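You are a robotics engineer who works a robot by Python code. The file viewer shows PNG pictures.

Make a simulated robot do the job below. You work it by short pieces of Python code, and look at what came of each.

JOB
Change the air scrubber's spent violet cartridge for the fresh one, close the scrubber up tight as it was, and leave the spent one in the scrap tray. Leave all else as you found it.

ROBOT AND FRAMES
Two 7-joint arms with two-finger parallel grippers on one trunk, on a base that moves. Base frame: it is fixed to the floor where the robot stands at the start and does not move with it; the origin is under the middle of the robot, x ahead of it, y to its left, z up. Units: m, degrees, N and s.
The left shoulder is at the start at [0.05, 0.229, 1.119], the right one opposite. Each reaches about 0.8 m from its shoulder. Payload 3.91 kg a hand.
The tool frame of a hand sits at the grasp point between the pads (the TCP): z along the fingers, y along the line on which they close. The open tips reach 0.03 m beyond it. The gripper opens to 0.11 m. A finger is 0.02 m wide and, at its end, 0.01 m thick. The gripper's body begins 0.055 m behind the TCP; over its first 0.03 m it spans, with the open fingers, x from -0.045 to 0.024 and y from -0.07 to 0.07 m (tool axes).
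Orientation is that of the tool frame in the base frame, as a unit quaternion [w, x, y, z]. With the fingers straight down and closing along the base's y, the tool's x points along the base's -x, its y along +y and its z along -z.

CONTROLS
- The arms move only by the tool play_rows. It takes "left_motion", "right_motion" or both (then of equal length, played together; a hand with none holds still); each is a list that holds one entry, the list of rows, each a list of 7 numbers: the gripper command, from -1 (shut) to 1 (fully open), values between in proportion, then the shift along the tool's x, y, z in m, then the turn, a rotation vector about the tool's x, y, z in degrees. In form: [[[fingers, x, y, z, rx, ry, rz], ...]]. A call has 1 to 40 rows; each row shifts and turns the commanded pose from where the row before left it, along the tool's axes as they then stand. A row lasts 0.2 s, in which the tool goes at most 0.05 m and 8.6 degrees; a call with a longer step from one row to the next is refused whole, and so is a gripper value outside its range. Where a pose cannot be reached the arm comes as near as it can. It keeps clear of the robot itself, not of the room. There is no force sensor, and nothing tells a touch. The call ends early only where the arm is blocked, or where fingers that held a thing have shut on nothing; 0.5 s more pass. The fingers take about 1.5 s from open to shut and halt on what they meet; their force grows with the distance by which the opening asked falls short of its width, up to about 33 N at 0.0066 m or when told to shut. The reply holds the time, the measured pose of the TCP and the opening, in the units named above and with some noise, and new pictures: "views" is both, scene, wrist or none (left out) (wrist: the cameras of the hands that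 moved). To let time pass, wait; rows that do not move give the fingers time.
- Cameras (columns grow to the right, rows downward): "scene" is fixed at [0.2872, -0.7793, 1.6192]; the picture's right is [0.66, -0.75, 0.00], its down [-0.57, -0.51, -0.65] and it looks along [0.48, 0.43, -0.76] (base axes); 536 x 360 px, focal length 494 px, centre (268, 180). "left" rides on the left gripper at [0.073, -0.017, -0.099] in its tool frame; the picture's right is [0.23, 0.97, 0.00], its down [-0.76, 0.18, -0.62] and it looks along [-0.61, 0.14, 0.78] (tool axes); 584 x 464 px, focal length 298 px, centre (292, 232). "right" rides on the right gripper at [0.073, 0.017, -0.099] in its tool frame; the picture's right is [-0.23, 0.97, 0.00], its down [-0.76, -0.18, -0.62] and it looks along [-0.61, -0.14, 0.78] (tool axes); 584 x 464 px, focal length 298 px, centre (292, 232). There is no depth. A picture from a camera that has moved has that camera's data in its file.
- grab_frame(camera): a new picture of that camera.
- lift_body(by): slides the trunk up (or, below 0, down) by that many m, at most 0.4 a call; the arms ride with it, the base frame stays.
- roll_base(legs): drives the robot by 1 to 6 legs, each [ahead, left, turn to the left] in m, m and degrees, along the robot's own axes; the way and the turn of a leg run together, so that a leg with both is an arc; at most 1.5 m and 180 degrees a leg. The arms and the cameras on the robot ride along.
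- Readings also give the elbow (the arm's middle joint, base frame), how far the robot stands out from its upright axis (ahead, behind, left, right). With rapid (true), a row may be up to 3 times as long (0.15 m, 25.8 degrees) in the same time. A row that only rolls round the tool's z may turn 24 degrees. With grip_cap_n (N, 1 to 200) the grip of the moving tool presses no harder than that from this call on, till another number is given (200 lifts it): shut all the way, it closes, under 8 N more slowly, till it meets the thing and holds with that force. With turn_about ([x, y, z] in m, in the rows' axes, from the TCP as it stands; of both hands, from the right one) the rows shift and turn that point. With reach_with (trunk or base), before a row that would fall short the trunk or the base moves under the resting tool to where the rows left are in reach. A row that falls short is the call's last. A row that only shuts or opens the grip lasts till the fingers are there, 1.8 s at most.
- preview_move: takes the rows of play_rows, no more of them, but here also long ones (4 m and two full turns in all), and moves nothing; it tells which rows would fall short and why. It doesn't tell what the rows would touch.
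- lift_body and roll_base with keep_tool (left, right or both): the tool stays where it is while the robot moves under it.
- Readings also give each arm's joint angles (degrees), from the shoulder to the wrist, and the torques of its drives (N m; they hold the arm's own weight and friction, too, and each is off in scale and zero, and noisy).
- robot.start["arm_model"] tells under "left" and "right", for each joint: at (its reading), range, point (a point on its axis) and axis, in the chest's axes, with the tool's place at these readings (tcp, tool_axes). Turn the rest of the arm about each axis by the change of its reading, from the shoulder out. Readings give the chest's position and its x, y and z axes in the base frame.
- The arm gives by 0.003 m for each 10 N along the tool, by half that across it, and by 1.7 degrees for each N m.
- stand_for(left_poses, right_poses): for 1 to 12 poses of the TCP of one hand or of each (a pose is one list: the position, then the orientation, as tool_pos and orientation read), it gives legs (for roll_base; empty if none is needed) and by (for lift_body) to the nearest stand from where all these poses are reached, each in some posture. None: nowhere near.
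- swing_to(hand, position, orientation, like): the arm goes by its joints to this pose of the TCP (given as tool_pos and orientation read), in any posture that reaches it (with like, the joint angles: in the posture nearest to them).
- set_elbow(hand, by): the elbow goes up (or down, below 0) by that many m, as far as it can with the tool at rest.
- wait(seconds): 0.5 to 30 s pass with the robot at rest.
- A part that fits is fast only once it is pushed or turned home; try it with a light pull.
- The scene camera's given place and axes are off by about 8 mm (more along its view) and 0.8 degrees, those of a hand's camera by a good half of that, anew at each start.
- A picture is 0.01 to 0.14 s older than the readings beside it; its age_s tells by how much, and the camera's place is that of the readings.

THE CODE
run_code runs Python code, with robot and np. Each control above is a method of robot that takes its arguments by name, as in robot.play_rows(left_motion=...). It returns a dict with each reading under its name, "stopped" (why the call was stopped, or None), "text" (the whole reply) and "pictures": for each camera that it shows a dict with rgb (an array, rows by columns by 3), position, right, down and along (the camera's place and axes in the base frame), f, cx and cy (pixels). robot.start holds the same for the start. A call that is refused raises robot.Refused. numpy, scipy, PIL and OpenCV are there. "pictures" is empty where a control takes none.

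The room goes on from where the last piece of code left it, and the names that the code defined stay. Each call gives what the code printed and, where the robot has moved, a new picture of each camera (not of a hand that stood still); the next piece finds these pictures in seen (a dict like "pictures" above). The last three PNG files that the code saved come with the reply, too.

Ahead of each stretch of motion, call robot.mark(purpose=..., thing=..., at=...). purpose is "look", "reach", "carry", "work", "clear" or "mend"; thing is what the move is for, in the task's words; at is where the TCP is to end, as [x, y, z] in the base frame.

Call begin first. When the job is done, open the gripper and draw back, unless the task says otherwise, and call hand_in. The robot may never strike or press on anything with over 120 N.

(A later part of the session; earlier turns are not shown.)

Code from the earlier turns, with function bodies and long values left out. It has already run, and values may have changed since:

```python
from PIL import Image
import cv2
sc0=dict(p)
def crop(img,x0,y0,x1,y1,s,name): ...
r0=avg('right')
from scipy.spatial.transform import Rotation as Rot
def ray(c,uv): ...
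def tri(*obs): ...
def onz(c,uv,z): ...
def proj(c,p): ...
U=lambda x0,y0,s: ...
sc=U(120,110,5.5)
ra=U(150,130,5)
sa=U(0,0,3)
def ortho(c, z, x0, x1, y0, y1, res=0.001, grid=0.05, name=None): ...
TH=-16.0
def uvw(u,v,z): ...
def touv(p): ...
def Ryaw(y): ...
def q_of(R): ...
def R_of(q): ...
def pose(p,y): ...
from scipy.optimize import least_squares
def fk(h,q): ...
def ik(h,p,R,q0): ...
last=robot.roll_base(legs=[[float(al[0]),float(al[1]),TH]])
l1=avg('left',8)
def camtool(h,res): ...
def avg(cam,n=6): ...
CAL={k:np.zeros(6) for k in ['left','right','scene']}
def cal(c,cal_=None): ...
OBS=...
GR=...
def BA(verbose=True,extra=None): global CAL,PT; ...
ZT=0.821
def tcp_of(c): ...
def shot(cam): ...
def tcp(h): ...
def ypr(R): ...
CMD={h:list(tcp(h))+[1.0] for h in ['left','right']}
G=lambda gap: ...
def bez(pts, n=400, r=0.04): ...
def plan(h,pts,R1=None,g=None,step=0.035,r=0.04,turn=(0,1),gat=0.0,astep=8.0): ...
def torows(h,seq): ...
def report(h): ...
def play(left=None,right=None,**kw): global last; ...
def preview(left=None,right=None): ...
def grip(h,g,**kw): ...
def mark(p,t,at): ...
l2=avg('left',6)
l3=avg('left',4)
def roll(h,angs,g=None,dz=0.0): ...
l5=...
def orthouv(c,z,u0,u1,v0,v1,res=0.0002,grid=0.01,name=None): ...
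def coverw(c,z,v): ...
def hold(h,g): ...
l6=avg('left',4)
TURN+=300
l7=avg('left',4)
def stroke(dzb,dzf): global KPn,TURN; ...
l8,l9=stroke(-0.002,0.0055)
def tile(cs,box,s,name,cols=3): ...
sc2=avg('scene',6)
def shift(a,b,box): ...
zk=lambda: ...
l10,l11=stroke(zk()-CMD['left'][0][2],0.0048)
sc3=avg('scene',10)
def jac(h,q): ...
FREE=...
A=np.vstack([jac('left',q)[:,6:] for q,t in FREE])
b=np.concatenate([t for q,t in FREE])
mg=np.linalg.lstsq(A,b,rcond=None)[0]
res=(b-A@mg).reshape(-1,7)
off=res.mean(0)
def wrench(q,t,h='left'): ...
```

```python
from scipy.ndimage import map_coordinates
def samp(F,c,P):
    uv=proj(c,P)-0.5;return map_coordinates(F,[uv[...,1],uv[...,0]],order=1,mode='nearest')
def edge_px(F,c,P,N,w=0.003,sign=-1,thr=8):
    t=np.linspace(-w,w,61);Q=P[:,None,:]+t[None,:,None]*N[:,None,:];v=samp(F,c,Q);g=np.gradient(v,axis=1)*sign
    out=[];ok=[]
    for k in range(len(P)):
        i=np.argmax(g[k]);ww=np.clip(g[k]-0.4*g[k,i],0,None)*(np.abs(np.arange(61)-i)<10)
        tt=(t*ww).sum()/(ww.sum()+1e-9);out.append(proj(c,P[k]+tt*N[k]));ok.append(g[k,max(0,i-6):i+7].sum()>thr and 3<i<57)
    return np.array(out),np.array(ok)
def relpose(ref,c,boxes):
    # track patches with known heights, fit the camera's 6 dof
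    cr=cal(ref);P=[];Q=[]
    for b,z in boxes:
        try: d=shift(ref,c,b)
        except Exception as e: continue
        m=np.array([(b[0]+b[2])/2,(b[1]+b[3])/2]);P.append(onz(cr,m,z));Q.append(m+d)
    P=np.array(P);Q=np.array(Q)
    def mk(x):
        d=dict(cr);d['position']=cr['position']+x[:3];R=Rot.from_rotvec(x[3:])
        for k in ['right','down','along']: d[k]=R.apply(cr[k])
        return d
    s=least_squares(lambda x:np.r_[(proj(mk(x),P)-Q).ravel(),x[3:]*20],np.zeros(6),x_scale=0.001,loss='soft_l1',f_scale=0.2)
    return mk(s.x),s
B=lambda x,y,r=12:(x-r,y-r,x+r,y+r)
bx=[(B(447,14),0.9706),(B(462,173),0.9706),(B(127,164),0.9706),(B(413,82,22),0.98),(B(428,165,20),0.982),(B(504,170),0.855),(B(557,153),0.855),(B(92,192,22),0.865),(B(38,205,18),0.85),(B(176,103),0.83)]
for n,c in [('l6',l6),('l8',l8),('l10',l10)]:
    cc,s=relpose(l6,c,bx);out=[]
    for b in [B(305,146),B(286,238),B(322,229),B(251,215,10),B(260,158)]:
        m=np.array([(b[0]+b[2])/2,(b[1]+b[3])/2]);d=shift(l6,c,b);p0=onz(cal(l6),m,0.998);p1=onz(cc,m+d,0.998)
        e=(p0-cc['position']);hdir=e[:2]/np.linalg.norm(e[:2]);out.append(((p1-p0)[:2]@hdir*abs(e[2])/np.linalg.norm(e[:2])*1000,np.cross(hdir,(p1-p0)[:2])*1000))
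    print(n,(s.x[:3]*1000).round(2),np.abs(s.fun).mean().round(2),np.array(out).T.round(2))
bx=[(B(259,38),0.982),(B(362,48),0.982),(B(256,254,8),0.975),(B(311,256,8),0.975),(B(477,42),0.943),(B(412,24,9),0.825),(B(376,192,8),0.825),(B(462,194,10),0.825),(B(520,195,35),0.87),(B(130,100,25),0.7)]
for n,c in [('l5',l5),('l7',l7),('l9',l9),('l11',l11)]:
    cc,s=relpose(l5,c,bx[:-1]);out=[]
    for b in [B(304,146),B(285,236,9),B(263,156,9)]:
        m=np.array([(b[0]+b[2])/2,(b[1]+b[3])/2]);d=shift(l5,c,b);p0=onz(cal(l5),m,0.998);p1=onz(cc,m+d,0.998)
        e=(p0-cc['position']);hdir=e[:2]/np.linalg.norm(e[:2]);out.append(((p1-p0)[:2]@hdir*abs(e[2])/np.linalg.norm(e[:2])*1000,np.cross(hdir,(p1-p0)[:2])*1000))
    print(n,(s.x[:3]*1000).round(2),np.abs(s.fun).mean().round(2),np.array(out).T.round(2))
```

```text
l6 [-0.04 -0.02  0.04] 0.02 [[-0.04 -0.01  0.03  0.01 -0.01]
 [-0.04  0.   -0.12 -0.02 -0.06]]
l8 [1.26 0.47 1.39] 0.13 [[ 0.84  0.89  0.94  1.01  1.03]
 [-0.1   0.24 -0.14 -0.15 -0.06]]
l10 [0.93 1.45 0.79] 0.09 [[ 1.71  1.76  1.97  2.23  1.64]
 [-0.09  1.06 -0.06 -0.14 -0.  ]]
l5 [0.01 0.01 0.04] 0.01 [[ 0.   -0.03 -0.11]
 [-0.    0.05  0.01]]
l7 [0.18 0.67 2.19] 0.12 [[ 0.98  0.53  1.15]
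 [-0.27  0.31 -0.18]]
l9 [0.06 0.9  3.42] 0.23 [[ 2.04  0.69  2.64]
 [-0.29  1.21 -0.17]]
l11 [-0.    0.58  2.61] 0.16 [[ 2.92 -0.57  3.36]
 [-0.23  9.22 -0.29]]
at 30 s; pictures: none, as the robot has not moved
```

```python
zk=lambda: 1.0078+TURN*0.00105/360
LOG=[]
def isfree():
    F=wrench(last['left_joint angles'],last['left_joint torques'])
    ez=(tcp('left')[0][2]+last['left_tool_pos'][2])/2-CMD['left'][0][2]
    print('TURN',TURN,'F',F,'ez',round(ez,4));return F[2]<4 or ez>-0.0013
for i in range(2):
    a,b=stroke(zk()-CMD['left'][0][2],0.004);LOG.append((a,b))
    if b is None or isfree(): break
```

```text
left uv [-0.0004  0.0018  1.011 ] ypr [-54.01  -0.11   0.14] err mm [-0.5  1.  -0.3] err deg [-0.   -0.18 -0.01] gap 0.0582 
   read [0.5974, -0.3054, 1.0128] q [99.5, 10.1, -86.6, 89.0, -80.9, 95.3, -138.3] tq [14.86, 0.16, 6.95, -0.8, 0.21, -0.13, 0.04] chest [0.1929, -0.1629, 1.1182]
knob outline differs 0.06481818181818182
left uv [-0.0017  0.0015  1.0143] ypr [-114.12   -0.2     0.09] err mm [-1.8  1.2 -1. ] err deg [-0.22  0.   -0.12] gap 0.0393 
   read [0.5961, -0.3067, 1.0155] q [120.9, 6.9, -112.0, 89.0, -57.9, 74.9, 153.9] tq [15.43, 2.68, 5.29, -3.65, -0.29, 0.28, 0.02] chest [0.1928, -0.1629, 1.1182]
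0.0344 -0.0377 0.0721 tcp z 1.0141
0.0345 -0.0375 0.072 tcp z 1.0143
TURN 1492 F [ 1.83  1.96  2.01  0.13  0.03 -0.06] ez -0.0004
at 37 s; pictures: scene, left
```

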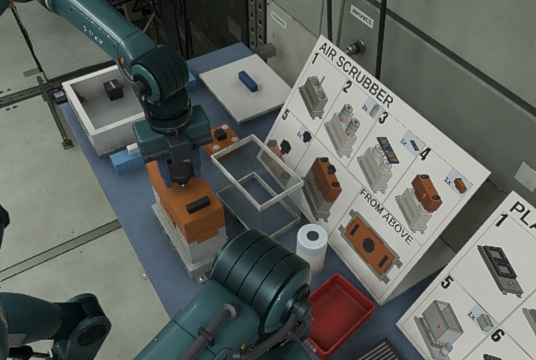

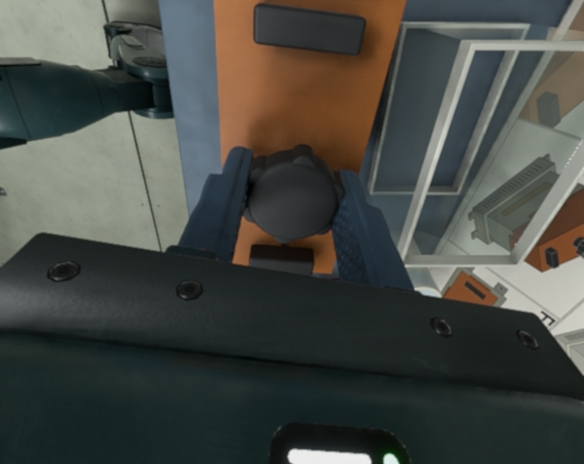

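```python
KREF=avg('left',8);KCMD=list(CMD['left']);KQ=list(last['left_joint angles'])
mark('carry',"air scrubber's star knob",CMD['left'][0]+[0,0,0.008])
play(left=plan('left',[CMD['left'][0]+[0,0,0.008]],step=0.008));isfree()
KREF2=avg('left',8);sc4=avg('scene',8)
tile([sc3,sc4],(155,145,215,210),12,'b.png',2)
```

```text
left uv [-0.0002  0.002   1.0222] ypr [-114.13   -0.16    0.32] err mm [-0.2  1.1 -1.1] err deg [-0.28 -0.23 -0.12] gap 0.0393 
   read [0.5985, -0.3052, 1.0223] q [121.5, 7.0, -111.6, 88.6, -57.5, 75.8, 153.4] tq [14.62, 0.97, 5.84, -2.99, 0.13, -0.04, 0.04] chest [0.193, -0.1629, 1.1182]
TURN 1492 F [ 0.56 -2.1   0.47  0.46  0.09 -0.04] ez -0.001
at 38 s; pictures: scene, left, b.png
```

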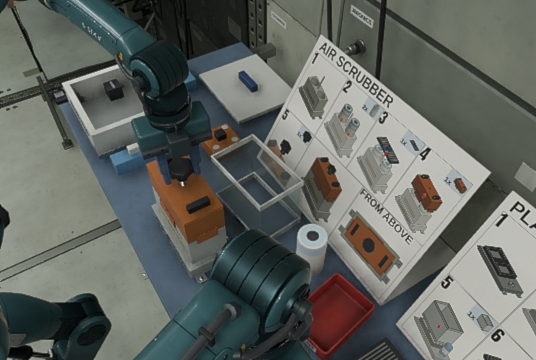

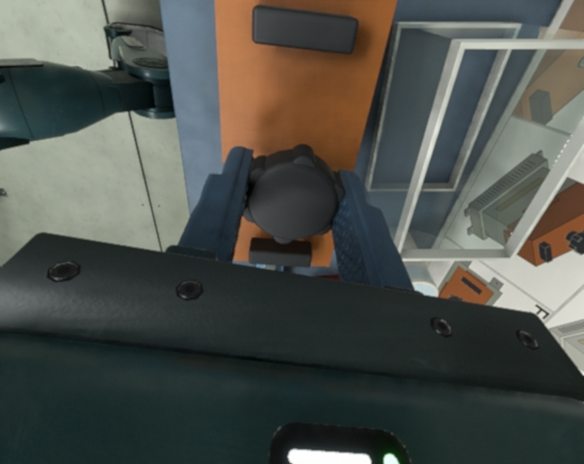

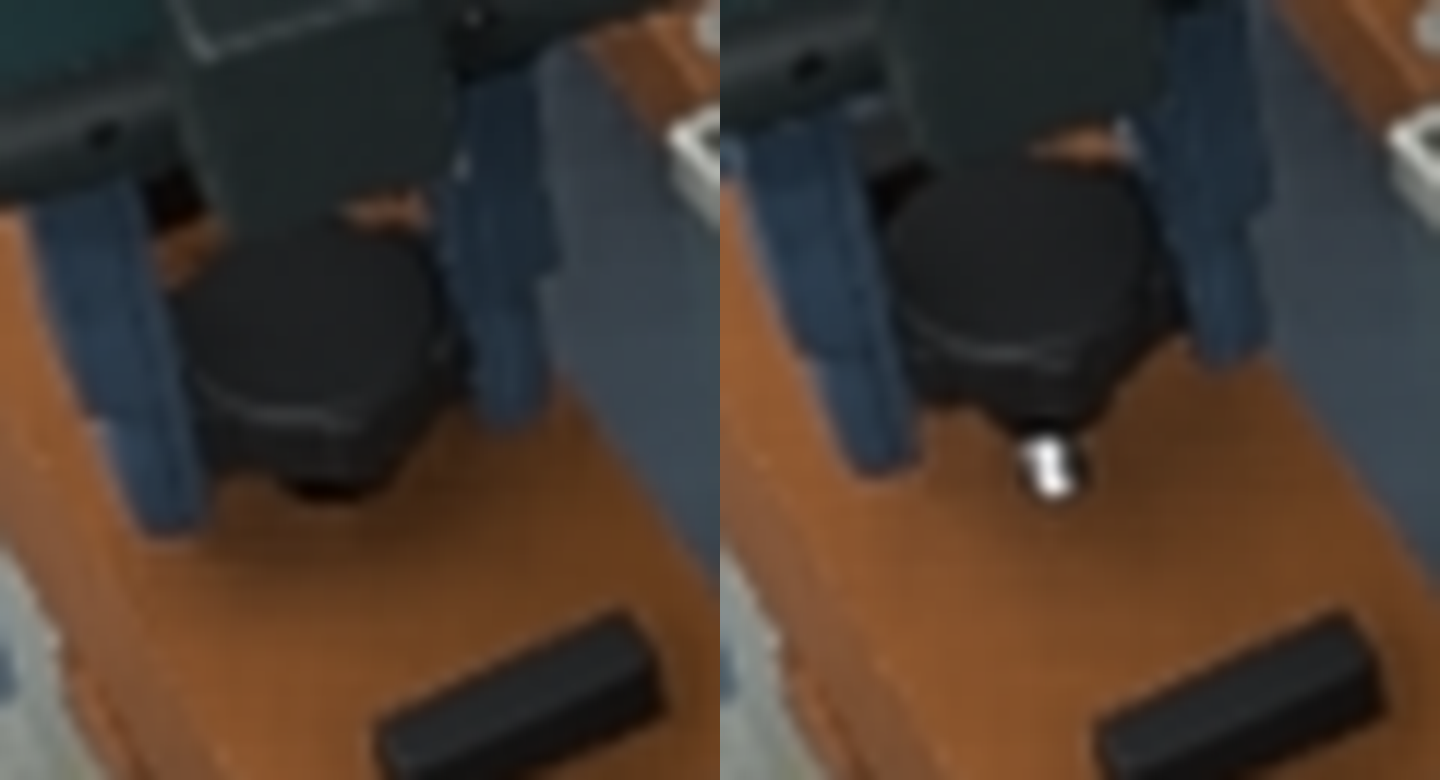

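```python
C=np.array([0.5974,-0.3066])
PARK=uvw(-0.04,0.36,1.07)
sl=plan('left',[CMD['left'][0]+[0,0,0.047],PARK],step=0.04,r=0.025)
preview(left=sl)
CMD['right']=list(tcp('right'))+[1.0]
sr=plan('right',[uvw(0,-0.15,1.08)],Ryaw(TH+90),step=0.04)
preview(right=sr);
```

```text
11 rows: every row is in reach
13 rows: every row is in reach
at 38 s; pictures: scene
```

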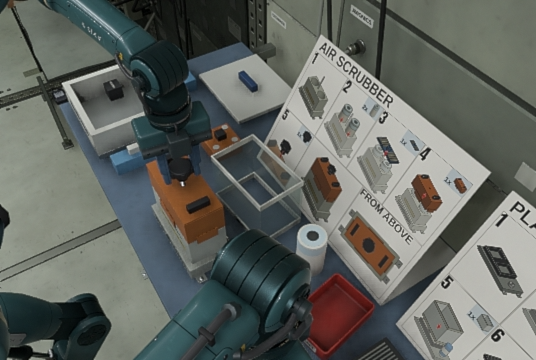

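```python
mark('carry',"air scrubber's star knob",PARK)
play(left=sl)
def chain(h,*steps):
    sv=list(CMD[h]);out=[]
    for st in steps:
        s=st();out+=s;CMD[h]=list(s[-1])
    CMD[h]=sv;return out
sr=[(uvw(0,0,1.04),Ryaw(TH+90),1),(uvw(0,0,0.97),Ryaw(TH+90),1),(uvw(0,0,1.07),Ryaw(TH+90),1),(uvw(0,0.157,1.07),Ryaw(TH),1),(uvw(0,0.157,0.88),Ryaw(TH),1)]
preview(right=sr);
sc5=avg('scene',8)
tile([sc4,sc5],(155,145,215,210),12,'b.png',2)
```

```text
left uv [-0.0407  0.3592  1.0706] ypr [-114.25   -0.11    0.2 ] err mm [-0.9 -0.5  0.6] err deg [-0.18 -0.14 -0.25] gap 0.0393 
   read [0.6568, 0.0498, 1.0691] q [136.3, 68.2, -118.4, 111.2, -69.6, 98.2, 122.3] tq [9.51, -7.07, 6.18, -1.86, 0.05, -0.03, 0.11] chest [0.1932, -0.1616, 1.119]
5 rows: right hand would fall short: row 1, 2, 3, 4, 5 (row 1: joint 1, 2 at its end (1 is at the shoulder); short by 0.081 m and 18.0 degrees; another posture of the arm reaches the last pose; with reach_with the robot looks for a place from which the rows are in reach)
at 41 s; pictures: scene, left, b.png
```

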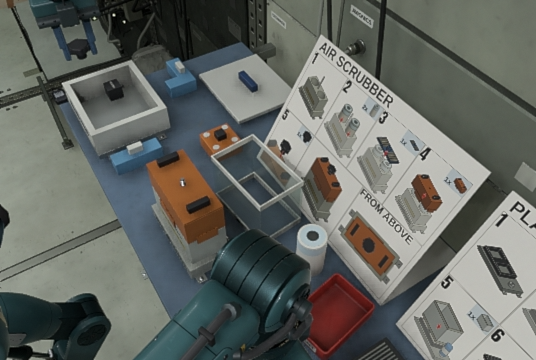

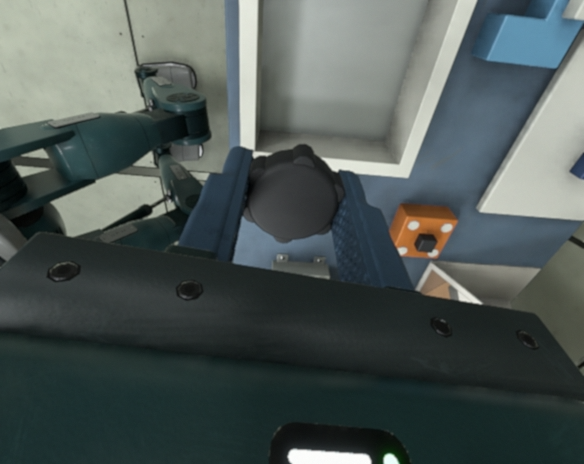

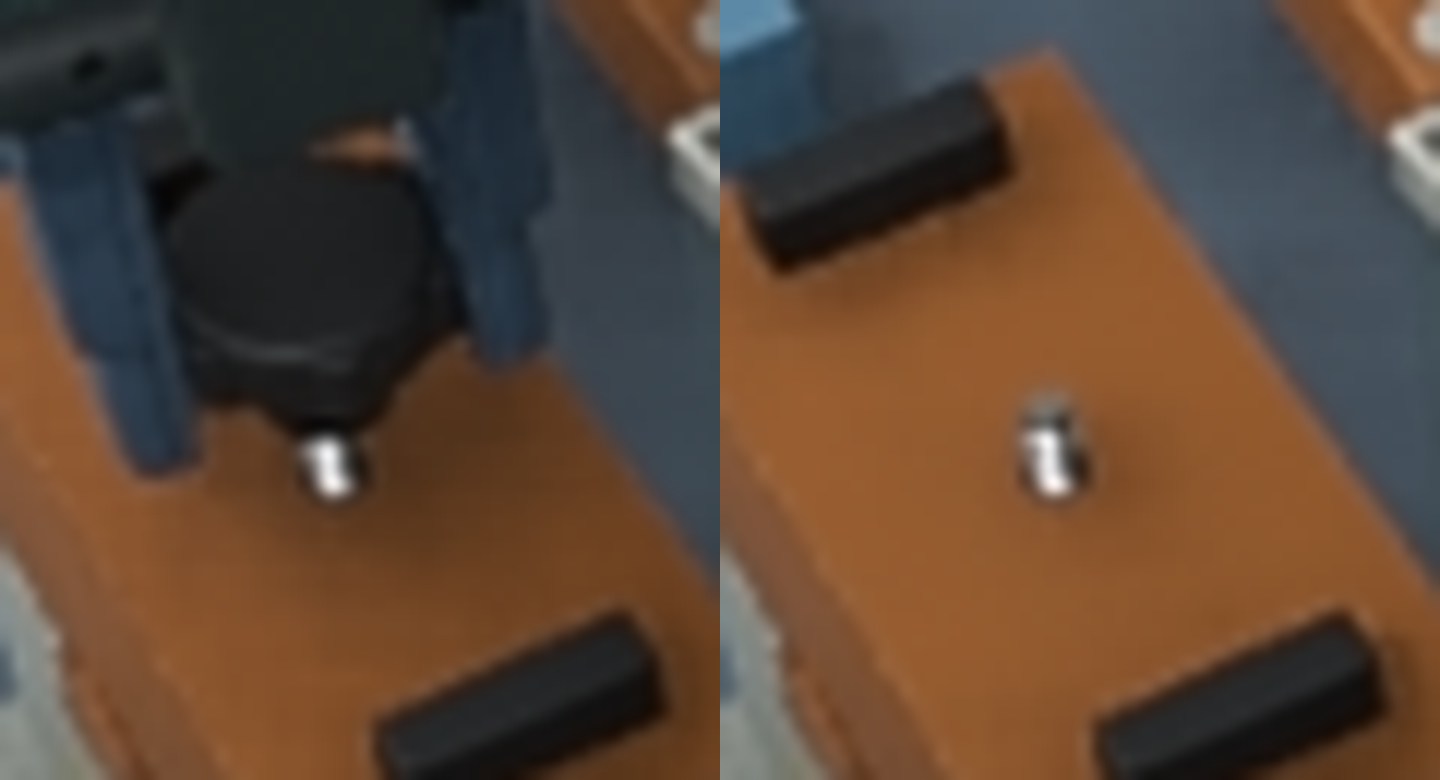

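```python
def chestT():
    return np.array(last['chest position']),np.array(last['chest axes']).T
cp,cR=chestT()
P1=uvw(0,-0.09,1.085);R1=Ryaw(TH+90)
q1,e=ik('right',cR.T@(P1-cp),cR.T@R1.as_matrix(),np.array([100,35,-88,100,100,-92,0.]));print(q1,e)
q0=np.array(last['right_joint angles'])
for t in np.linspace(0,1,11):
    p,R,pts=fk('right',q0+(q1-q0)*t);print(touv(cR@p+cp),R[:,2].round(2),touv(cR@pts[3]+cp))
print('board top',tri((cal(sc0),sa(1472,517)),(cal(sc0),sa(1472,517)))[0] if 0 else [touv(onz(cal(sc0),sa(1472,517),z)) for z in (0.95,1.0,1.05,1.1)])
```

```text
[ 106.7013   33.1456  -82.6925   99.5271  106.9403 -103.5285  -20.7995] 2.2589835101108433e-05
[-0.0756 -0.3813  1.097 ] [-0.  0. -1.] [-0.364  -0.4657  1.2811]
[-0.0851 -0.4019  1.0805] [ 0.03  0.13 -0.99] [-0.3843 -0.4884  1.2371]
[-0.085  -0.404   1.0578] [ 0.06  0.26 -0.97] [-0.3876 -0.5035  1.1896]
[-0.0747 -0.3884  1.0361] [ 0.06  0.37 -0.93] [-0.3737 -0.5107  1.1446]
[-0.0571 -0.3576  1.0209] [ 0.03  0.45 -0.89] [-0.3447 -0.5097  1.1079]
[-0.0366 -0.3153  1.0154] [-0.01  0.5  -0.87] [-0.3043 -0.5006  1.0842]
[-0.0181 -0.266   1.0198] [-0.07  0.5  -0.86] [-0.2577 -0.4839  1.0765]
[-0.0051 -0.2145  1.0319] [-0.11  0.44 -0.89] [-0.2107 -0.4601  1.0859]
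[ 0.0012 -0.1656  1.0485] [-0.12  0.34 -0.93] [-0.1691 -0.43    1.1116]
[ 0.002  -0.1232  1.0666] [-0.09  0.19 -0.98] [-0.1379 -0.3944  1.1508]
[ 0.    -0.09   1.085] [ 0.  0. -1.] [-0.121  -0.3545  1.1991]
board top [array([ 0.4932, -0.2514,  0.95  ]), array([ 0.4437, -0.273 ,  1.    ]), array([ 0.3941, -0.2947,  1.05  ]), array([ 0.3445, -0.3164,  1.1   ])]
at 41 s; pictures: none, as the robot has not moved
```

```python
mark('reach',"air scrubber's cover",P1)
try:
    last=robot.swing_to(hand='right',position=[float(a) for a in P1],orientation=[float(a) for a in q_of(R1)],like=[float(a) for a in q1])
    CMD['right']=[P1,R1,1.0];print(last['stopped']);report('right')
    r2=avg('right',6)
    orthouv(cal(r2),0.9706,-0.06,0.06,-0.1,0.1,0.000125,0.01,'a.png')
    crop(r2['rgb'],100,0,500,320,4,'b.png')
    preview(right=sr)
except robot.Refused as e: print(e)
```

```text
None
right uv [-0.0011 -0.0911  1.085 ] ypr [73.97 -0.01 -0.15] err mm [-1.4 -0.8 -0. ] err deg [-0.03 -0.14 -0.03] gap 0.1099 
   read [0.5728, -0.3932, 1.0862] q [108.4, 33.2, -84.6, 99.6, 107.9, -102.3, -21.1] tq [14.37, 0.34, 2.63, -1.38, 0.23, -0.09, -0.05] chest [0.1934, -0.1622, 1.1191]
5 rows: every row is in reach
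at 45 s; pictures: scene, right, a.png, b.png
```

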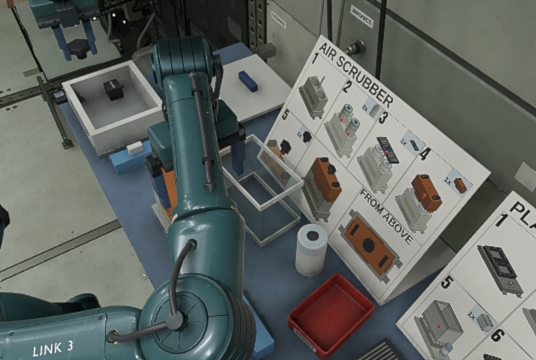

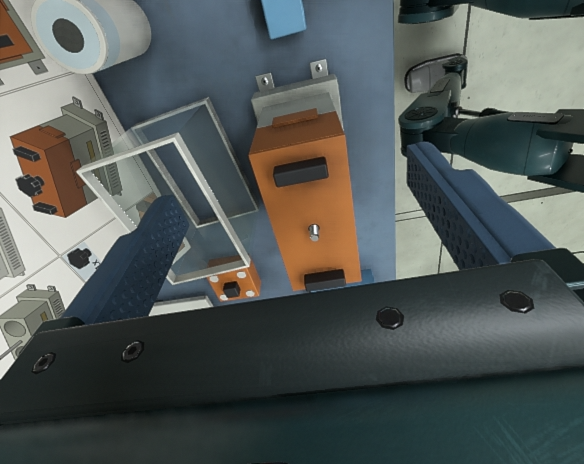

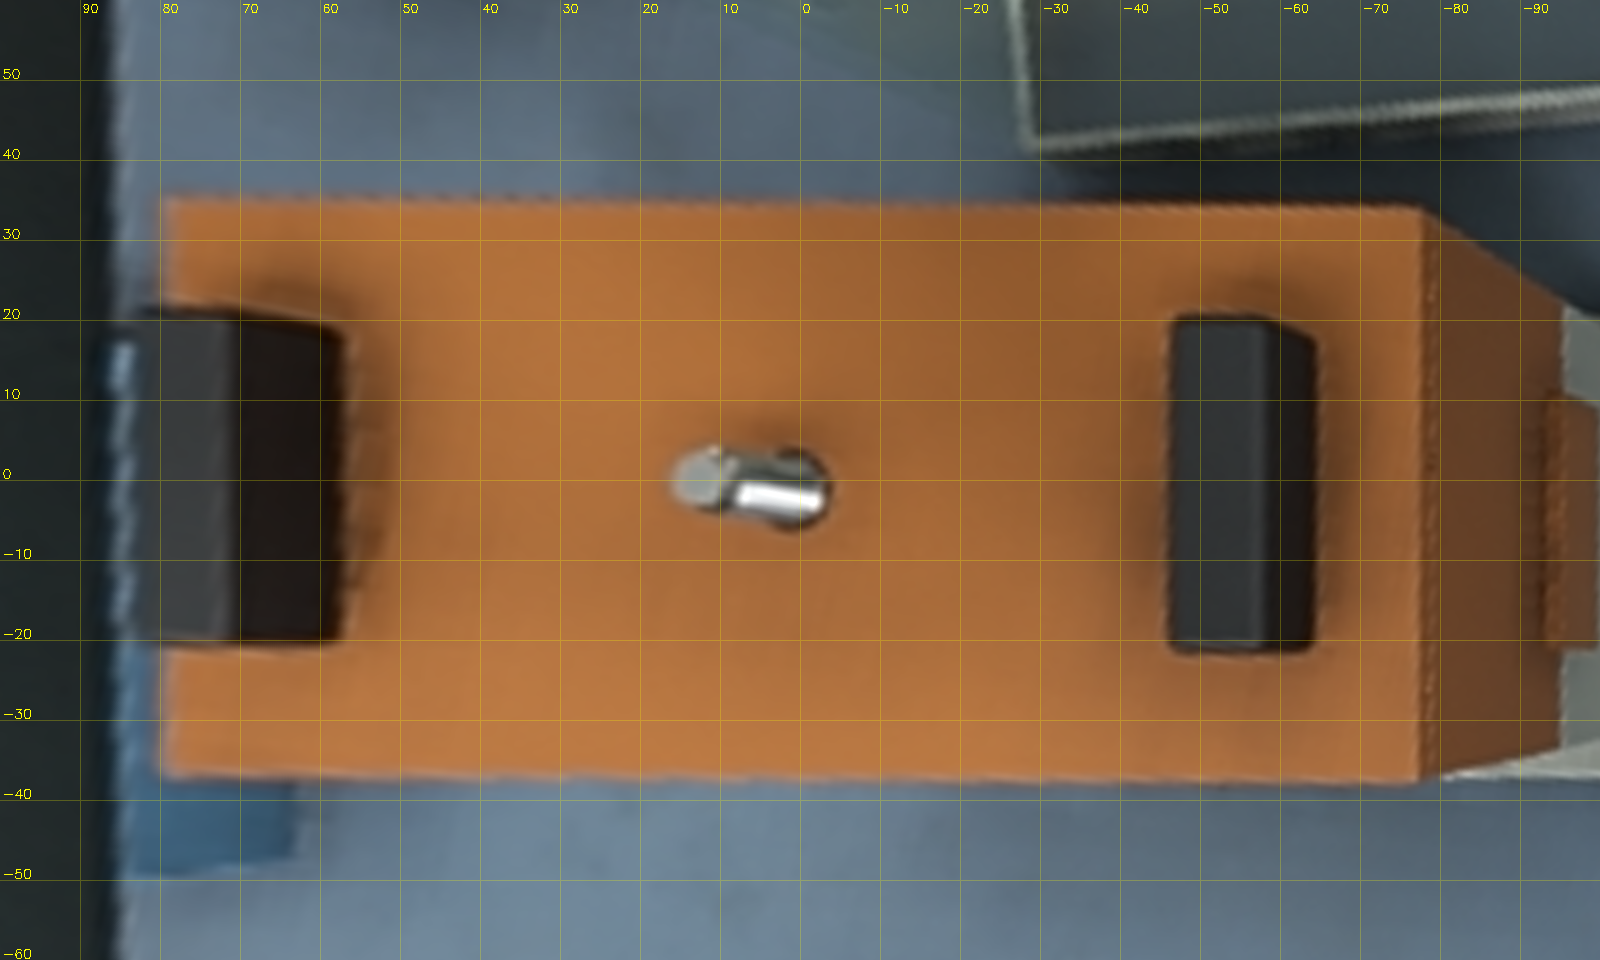

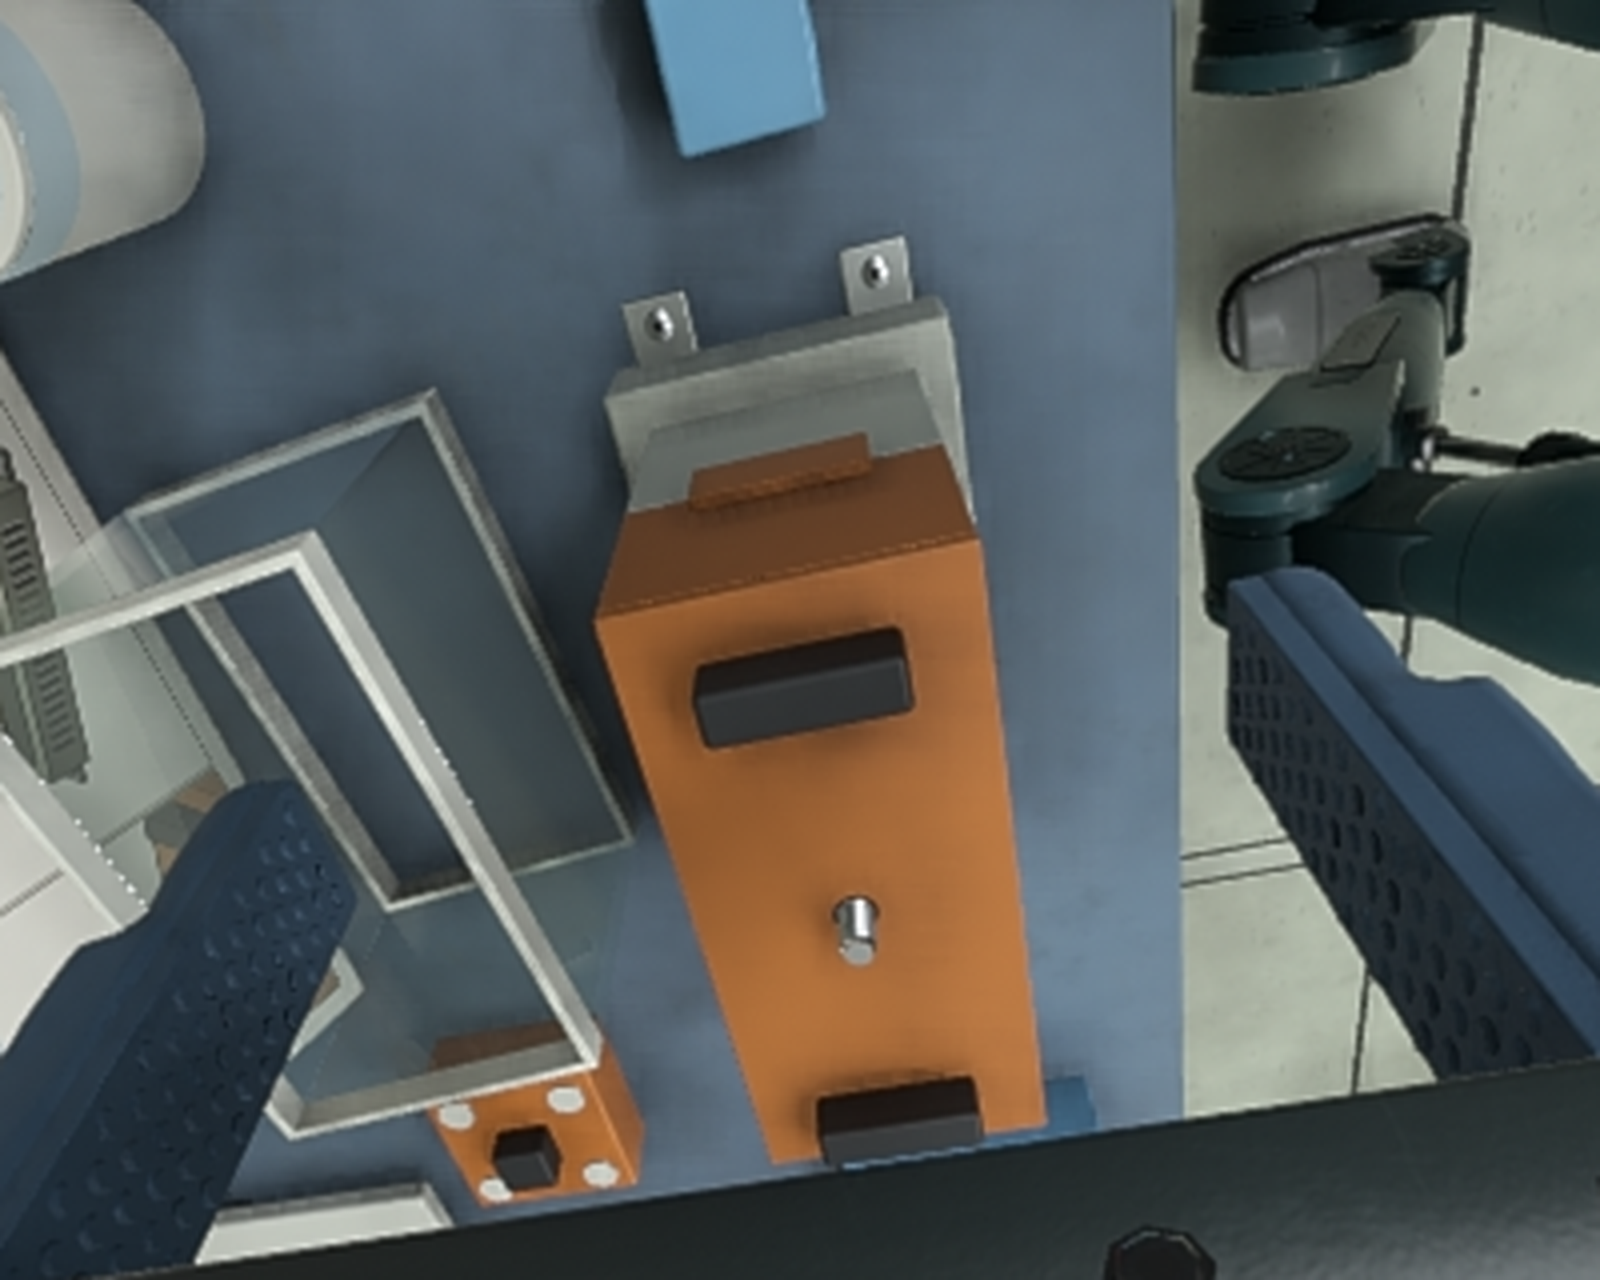

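```python
TH=-16.4
r2b=U(100,0,4); l2b=U(60,20,3.3)
for k,uv in [('boltF',(875,271)),('boltB',(659,324)),('covBot',(944,446)),('c1',(979,539)),('c2',(595,621)),('c3',(772,1163)),('c4',(1046,1127)),('baseTop',(948,315)),('blueF',(826,117)),('blueB',(683,157)),('gl1',(313,532)),('gl2',(598,1066)),('o1',(567,1099)),('o2',(601,1174)),('o3',(456,1115))]:
    OBS[k].append((r2,r2b(*uv)))
for k,uv in [('c1',(167,427)),('c4',(1313,73)),('c3',(1288,581)),('boltF',(370,232)),('baseTop',(352,186)),('o1',(1386,585)),('o2',(1553,548)),('o3',(1372,700))]:
    OBS[k].append((l2,l2b(*uv)))
from scipy.sparse import lil_matrix
def cal(c,cal_=None,fe=None):
    e=(cal_ or CAL)[c['cam']]
    if fe is None: fe=c.get('fe')
    if fe is not None: e=e+fe
    M=np.stack([c['right'],c['down'],c['along']],1)
    M2=M@Rot.from_rotvec(e[:3]).as_matrix()
    d=dict(c);d['position']=c['position']+M@e[3:];d['right'],d['down'],d['along']=M2.T
    return d
def BA(verbose=True,extra=None):
    global CAL,PT
    names=list(OBS);P0=np.array([tri(*[(cal(c),uv) for c,uv in OBS[n]])[0] for n in names])
    frames={id(c):c for n in names for c,uv in OBS[n] if c['cam']!='scene'};fi={k:i for i,k in enumerate(frames)};nf=len(fi)
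    g0=np.array([0.023,0.025,-0.063,0.023,0.0456,-0.063,0.009,0.055,0.03])
    x0=np.r_[CAL['left'],CAL['right'],CAL['scene'],g0,np.zeros(6*nf),P0.ravel()]
    def f(x,det=False):
        cl={'left':x[:6],'right':x[6:12],'scene':x[12:18]};g=x[18:27];FE=x[27:27+6*nf].reshape(-1,6);P=x[27+6*nf:].reshape(-1,3);r=[];cache={}
        def cc(c):
            if id(c) not in cache: cache[id(c)]=cal(c,cl,FE[fi[id(c)]] if id(c) in fi else None)
            return cache[id(c)]
        for n,p in zip(names,P):
            e=[proj(cc(c),p)-uv for c,uv in OBS[n]]
            if det: print(n,touv(p),np.linalg.norm(e,axis=1).round(1))
            r+=[a/0.4 for a in e]
        for c,uv,k,s in GR:
            p={'a':g[:3]*[1,s,1],'b':g[3:6]*[1,s,1],'p':g[6:9]*[1,s,1],'m':g[6:9]*[-1,s,1]}[k]
            e=proj(cc(c),p)-uv;r.append(e/0.6)
        r.append((g[6:9]-[0.009,0.055,0.03])/[0.002,0.0007,0.001])
        for k,sr,st in [('left',0.006,0.003),('right',0.006,0.003),('scene',0.01,0.006)]:
            r+= [cl[k][:3]/sr,cl[k][3:]/st]
        r+=[FE[:,:3].ravel()/0.0018,FE[:,3:].ravel()/0.0006]
        D=dict(zip(names,P))
        zs=np.array([D[k][2] for k in ['c1','c2','c3','c4']]);r.append((zs-zs.mean())/0.0003)
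        if extra: r.append(extra(D))
        return np.concatenate(r)
    s=least_squares(f,x0,loss='soft_l1',f_scale=2,x_scale=0.001,max_nfev=25)
    if verbose: f(s.x,True);print(s.x[18:27])
    CAL={'left':s.x[:6],'right':s.x[6:12],'scene':s.x[12:18]};PT=dict(zip(names,s.x[27+6*nf:].reshape(-1,3)))
    for k,c in frames.items(): c['fe']=s.x[27+6*fi[k]:33+6*fi[k]]
    for k in CAL: print(k,np.degrees(CAL[k][:3]),CAL[k][3:])
BA()
print(touv(np.mean([PT[k] for k in ['c1','c2','c3','c4']],0)))
p,e=tri((cal(sc0),sc(1060,692)),(cal(r2),(68.3,35.5)));print('fresh',touv(p),e)
orthouv(cal(l1),ZT,-0.13,0.17,0.07,0.3,0.0003,0.02,'a.png')
orthouv(cal(r2),p[2],0.11,0.19,-0.22,-0.14,0.0001,0.01,'b.png');
```

```text
boltF [-0.032  -0.0984  0.8249] [0.4 0.5 0.4 0.5 0.2 1.5 1.3]
boltB [ 0.0282 -0.0976  0.8238] [0.4 0.1 0.4 0.9]
covBot [-0.0361 -0.0782  0.9156] [0.8 0.3 0.4 0.1]
c1 [-0.0363 -0.0785  0.9715] [0.3 1.1 0.4 0.1 0.3]
c2 [ 0.0351 -0.0785  0.972 ] [0.3 0.5 0.2]
c3 [0.0357 0.0777 0.9718] [0.2 0.6 0.4 0.1]
c4 [-0.0364  0.0775  0.9719] [0.5 0.3 0.5 0.2]
baseTop [-0.0457 -0.0885  0.8481] [0.8 0.9 0.1 0.3 0.3]
baseTopL [-0.0465  0.0858  0.8492] [0.2 0.1]
blueF [-0.0231 -0.1362  0.852 ] [0.4 0.1 0.3 0.6 0.5]
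blueB [ 0.01   -0.1359  0.8528] [0.1 0.4 0.2 0.3 0.3]
blueF2 [-0.0219 -0.2776  0.8529] [0.3 0.1 0.1]
blueB2 [ 0.0105 -0.2774  0.8539] [0.3 0.4 0.2 0.2]
pbolt [-0.0669 -0.3506  0.8245] [0.4 0.4]
knob [-0.0006 -0.0011  1.0003] [0. 0.]
gl1 [ 0.094  -0.0964  0.9425] [1.4 3.3 1.8]
gl2 [0.0811 0.0585 0.9441] [0.2 0.1 0.2]
o1 [0.1349 0.1548 0.8564] [0.1 0.3 0.1 0.1]
o2 [0.1354 0.2009 0.8556] [0.1 0.3 0.4 0.1]
o3 [0.1814 0.1552 0.8559] [0.1 0.2 0.1 0.2]
o4 [0.1813 0.2004 0.8568] [0.1 0.1]
box [-0.086   0.2899  0.8918] [0.8 0.7 0.6]
blL [-0.0669  0.2568  0.8502] [0.5 0.3 0.1]
board [ 0.2099 -0.3494  0.8245] [0. 0.]
[ 0.0236  0.0251 -0.0643  0.0235  0.0459 -0.0643  0.0093  0.0558  0.0297]
left [-0.3687  0.4013 -0.1594] [-0.0012  0.0038  0.0026]
right [ 0.3112  0.0674 -0.3083] [ 0.0019 -0.0002  0.0035]
scene [ 0.4371  0.0184 -0.1816] [-0.0025  0.0037 -0.0023]
[-0.0005 -0.0005  0.9718]
fresh [ 0.1519 -0.1757  0.9166] [0.0, 0.0]
at 45 s; pictures: a.png, b.png
```

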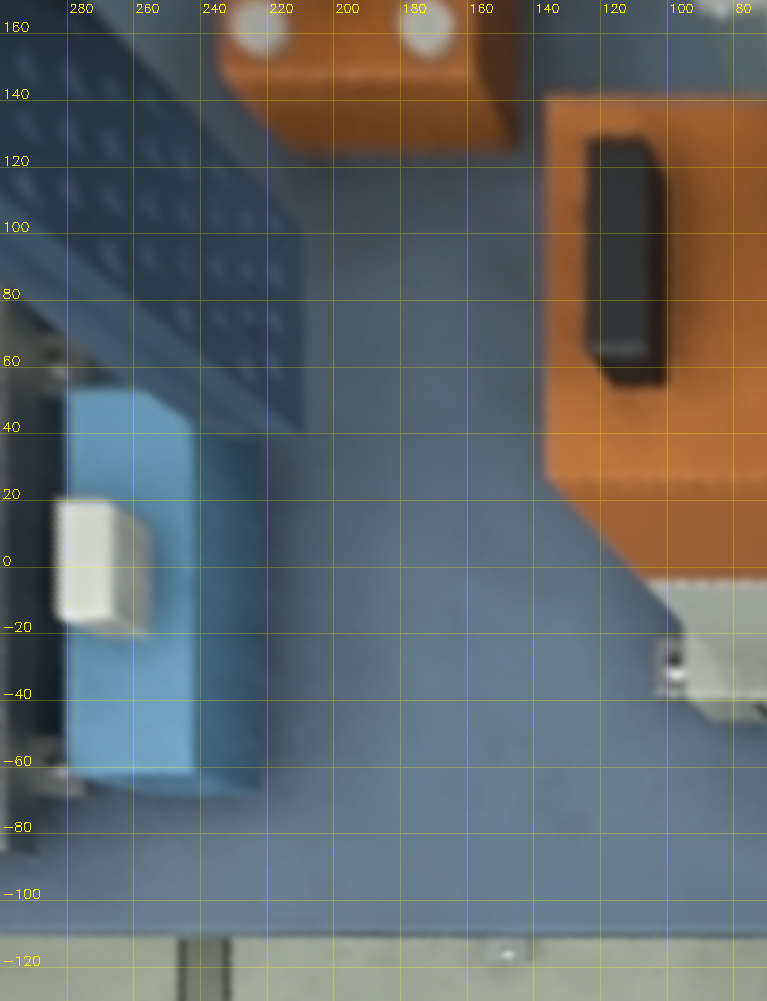

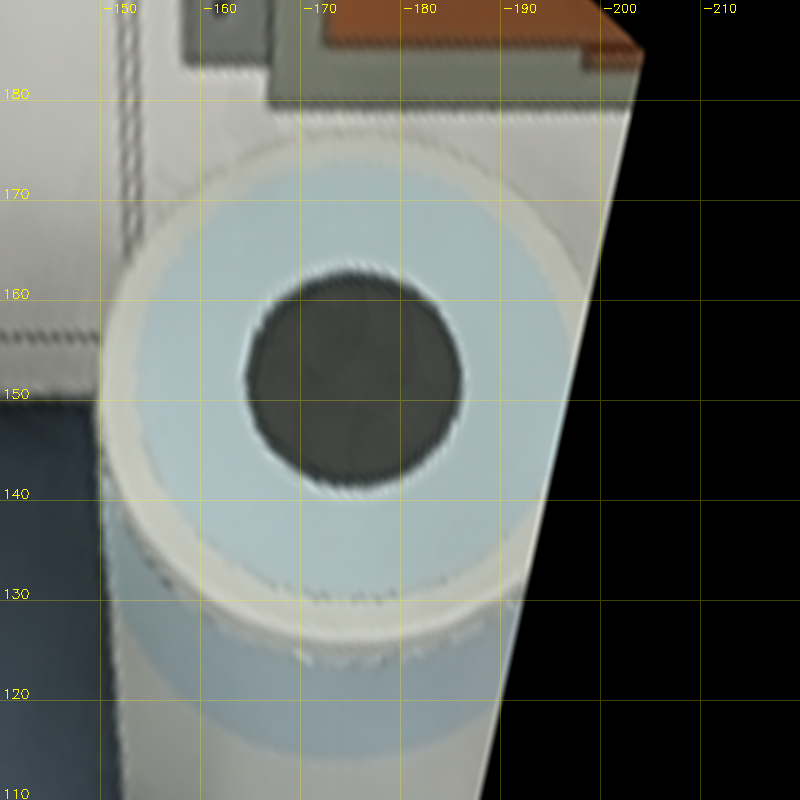

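```python
ZT=0.822;ZC=0.9718
C=uvw(-0.0003,-0.0003,0)[:2]
RC=Ryaw(TH+90)
s=plan('right',[uvw(0,0,1.03),uvw(0,0,0.968)],RC,G(0.094),step=0.03,r=0.025)
mark('reach',"air scrubber's cover",uvw(0,0,0.968))
play(right=s)
r3=avg('right',6)
orthouv(cal(r3),ZC,-0.06,0.06,-0.1,0.1,0.000125,0.01,'a.png');
FREER=[([108.4,33.2,-84.6,99.6,107.9,-102.3,-21.1],[14.37,0.34,2.63,-1.38,0.23,-0.09,-0.05]),([1.5,120.9,8.3,107.9,122.5,-89.1,19.5],[6.65,8.45,2.38,-2.33,0.17,-0.06,0.0]),(last['right_joint angles'],last['right_joint torques'])]
```

```text
right uv [-0.0009 -0.0008  0.9672] ypr [73.62  0.14 -0.1 ] err mm [-1.1 -0.5 -0.8] err deg [-0.17 -0.06  0.02] gap 0.0939 
   read [0.5964, -0.3061, 0.9675] q [97.5, 19.8, -91.9, 98.2, 96.9, -89.8, -11.4] tq [15.6, 1.58, 3.18, -0.36, 0.08, 0.05, 0.03] chest [0.1934, -0.1629, 1.1187]
at 47 s; pictures: scene, right, a.png
```

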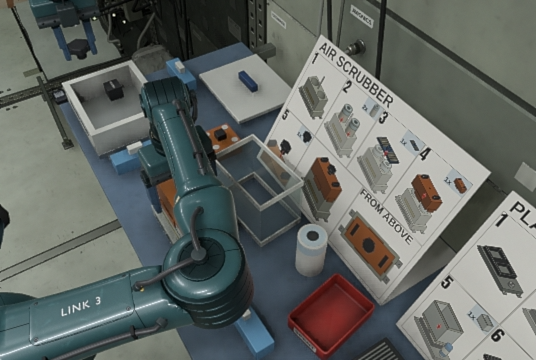

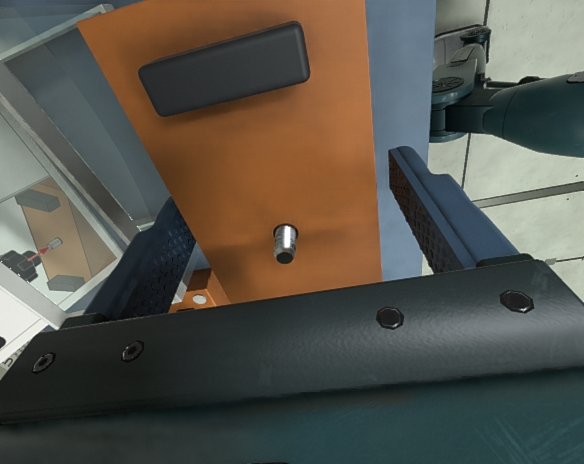

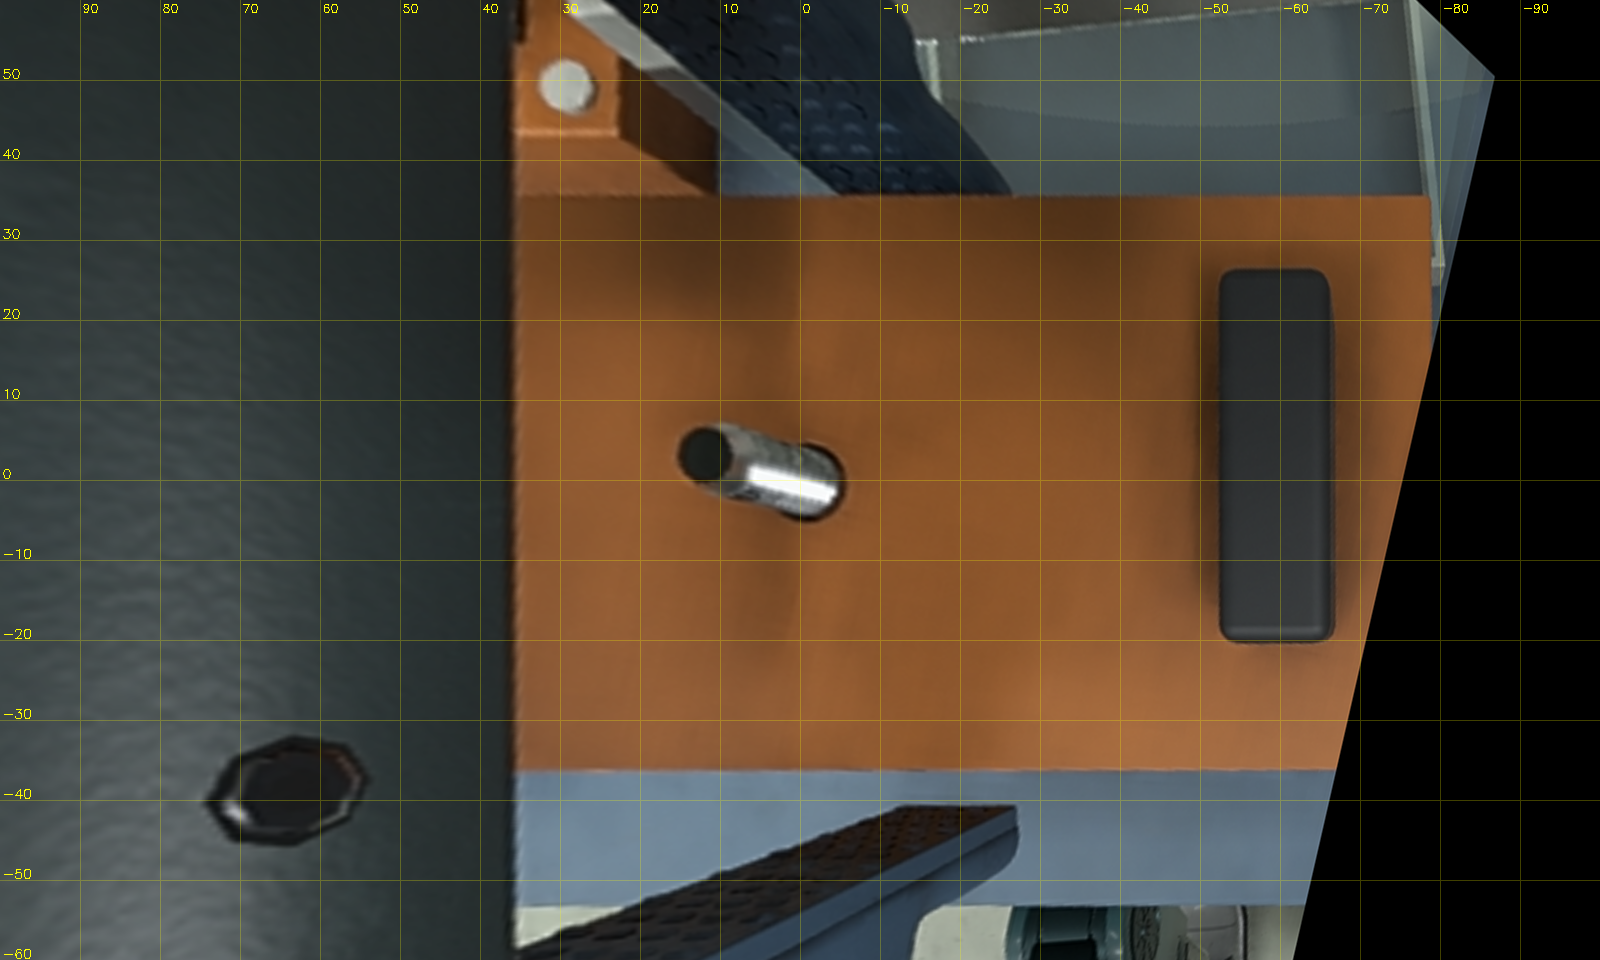

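```python
def fitR():
    global mgR,offR
    A=np.vstack([jac('right',q)[:,6:] for q,t in FREER]);b=np.concatenate([t for q,t in FREER])
    A2=np.hstack([A,np.tile(np.eye(7),(len(FREER),1))]);x=np.linalg.lstsq(A2,b,rcond=None)[0];mgR,offR=x[:2],x[2:]
def wr():
    J=jac('right',last['right_joint angles']);r=np.array(last['right_joint torques'])-J[:,6:]@mgR-offR;w=np.array([1,1,1.5,1.5,5,5,5])
    F=np.linalg.lstsq(J[:,:6]*w[:,None],r*w,rcond=None)[0].round(2);print('   wrench',F);return F
fitR();wr()
COV=uvw(0.0005,0,0.968)
mark('reach',"air scrubber's cover",COV)
play(right=[(COV,RC,-1)]*2);wr()
cov_seat=avg('right',6)
mark('carry',"air scrubber's cover",COV+[0,0,0.016])
play(right=plan('right',[COV+[0,0,0.016]],step=0.008));wr()
cov_16=avg('right',6)
```

```text
wrench [-2.63 -2.82  0.4   0.59 -0.6  -0.03]
right uv [ 0.0009 -0.0003  0.9682] ypr [73.64  0.12 -0.13] err mm [ 0.3 -0.5  0.2] err deg [-0.15 -0.09  0.04] gap 0.0719 
   read [0.5965, -0.3063, 0.9674] q [97.4, 19.9, -91.8, 98.0, 96.9, -89.9, -11.7] tq [15.47, 1.2, 3.08, -0.73, 0.17, -0.1, -0.02] chest [0.1934, -0.1628, 1.1187]
   wrench [-0.59 -0.88  0.67  0.1  -0.09  0.01]
right uv [-0.0001  0.      0.9842] ypr [73.46  0.21 -0.07] err mm [-0.6  0.2  0.2] err deg [-0.22 -0.01 -0.14] gap 0.0719 
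   read [0.5986, -0.3071, 0.9833] q [99.5, 19.7, -91.5, 97.4, 99.0, -90.7, -12.0] tq [16.93, 1.79, 3.76, -0.78, 0.12, -0.12, -0.03] chest [0.1935, -0.1628, 1.1186]
   wrench [-1.76 -2.87  3.36  0.43 -0.37  0.02]
at 49 s; pictures: scene, right
```

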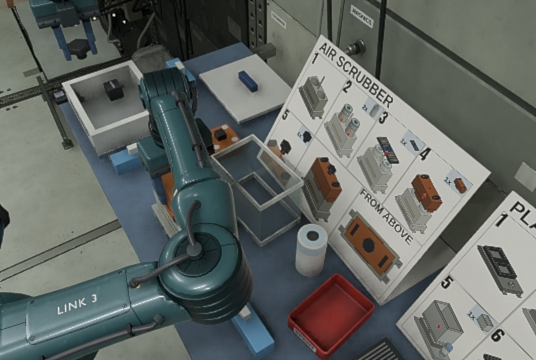

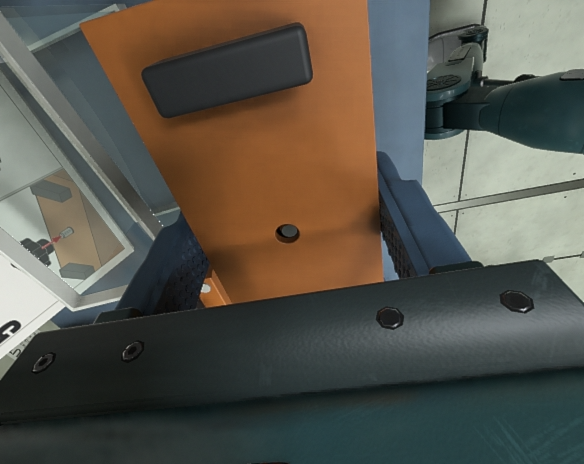

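```python
p,e=tri((cal(r2),r2b(866,432)),(cal(sc0),sc(430,738)));print('tab bottom',touv(p),e)
def onu(c,uv,u):
    o,d=ray(c,uv);a=touv(o);b=touv(o+d);t=(u-a[0])/(b[0]-a[0]);return a+(b-a)*t
tabz=onu(cal(r0),ra(1203,577),-0.040)[2];print(tabz,onu(cal(r0),ra(1018,600),-0.036))
ZA=0.968-(tabz-ZT);print('touch at',ZA)
RA=Ryaw(TH);PA=uvw(0,0.163,ZA+0.007)
s=plan('right',[COV+[0,0,0.112],uvw(0,0.163,1.08),PA],RA,step=0.032,r=[0.02,0.04],turn=(0.19,0.62))
for p,R,g in s: print(touv(p),round(ypr(R)[0]-TH,1))
pv=preview(right=s)
```

```text
tab bottom [-0.0202 -0.082   0.9079] [0.0, 0.0]
0.9087098249990666 [-0.036  -0.0779  0.9163]
touch at 0.8812901750009333
[ 0.0005 -0.      1.0015] 90.0
[ 0.0005 -0.      1.0332] 90.0
[0.0005 0.0004 1.065 ] 90.0
[0.0005 0.0093 1.078 ] 82.1
[0.0004 0.0253 1.08  ] 74.2
[0.0004 0.0415 1.08  ] 66.2
[0.0003 0.0578 1.08  ] 58.3
[0.0003 0.074  1.08  ] 50.3
[0.0002 0.0902 1.08  ] 42.4
[0.0002 0.1065 1.08  ] 34.5
[0.0001 0.1227 1.08  ] 26.5
[0.0001 0.1388 1.078 ] 18.6
[0.     0.1528 1.0702] 10.6
[0.     0.1609 1.0563] 2.7
[0.     0.163  1.0296] -0.0
[0.     0.163  0.9979] -0.0
[0.     0.163  0.9661] -0.0
[0.     0.163  0.9343] -0.0
[0.     0.163  0.9026] -0.0
[0.     0.163  0.8883] -0.0
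20 rows: every row is in reach
at 49 s; pictures: scene
```

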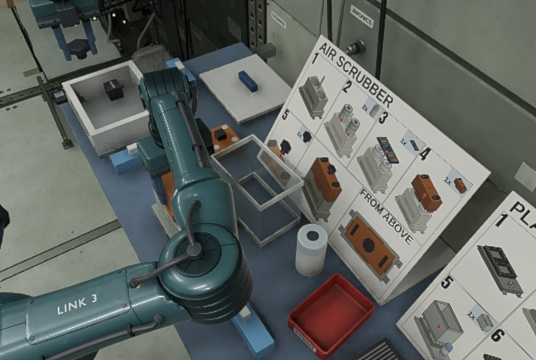

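```python
mark('carry',"air scrubber's cover",uvw(0,0.163,ZA))
play(right=s);wr()
c=avg('right',3);print('slip',shift(cov_seat,c,B(300,50,30)),shift(cov_seat,c,B(287,232,20)))
```

```text
right uv [-0.0002  0.1625  0.8871] ypr [-16.19   0.05  -0.05] err mm [-0.3 -0.4 -1.2] err deg [-0.04  0.06  0.21] gap 0.0719 
   read [0.6429, -0.1508, 0.8865] q [96.9, -12.4, -107.4, 68.0, 103.8, -75.3, 77.6] tq [15.99, 2.09, 2.84, -1.45, 0.09, 0.01, -0.04] chest [0.1936, -0.1628, 1.1185]
   wrench [ 0.44 -0.68  1.63  0.15  0.    0.03]
Traceback (most recent call last):
  File "code36", line 4, in <module>
    c=avg('right',3);print('slip',shift(cov_seat,c,B(300,50,30)),shift(cov_seat,c,B(287,232,20)))
                                                                 ~~~~~^^^^^^^^^^^^^^^^^^^^^^^^^^
  File "code22", line 12, in shift
    cc,W=cv2.findTransformECC(A[box[1]:box[3],box[0]:box[2]],B,W,cv2.MOTION_TRANSLATION,(3,200,1e-6),None,3)
         ~~~~~~~~~~~~~~~~~~~~^^^^^^^^^^^^^^^^^^^^^^^^^^^^^^^^^^^^^^^^^^^^^^^^^^^^^^^^^^^^^^^^^^^^^^^^^^^^^^^
cv2.error: OpenCV(4.12.0) /io/opencv/modules/video/src/ecc.cpp:589: error: (-7:Iterations do not converge) The algorithm stopped before its convergence. The correlation is going to be minimized. Images may be uncorrelated or non-overlapped in function 'findTransformECC'
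at 54 s; pictures: scene, right
```

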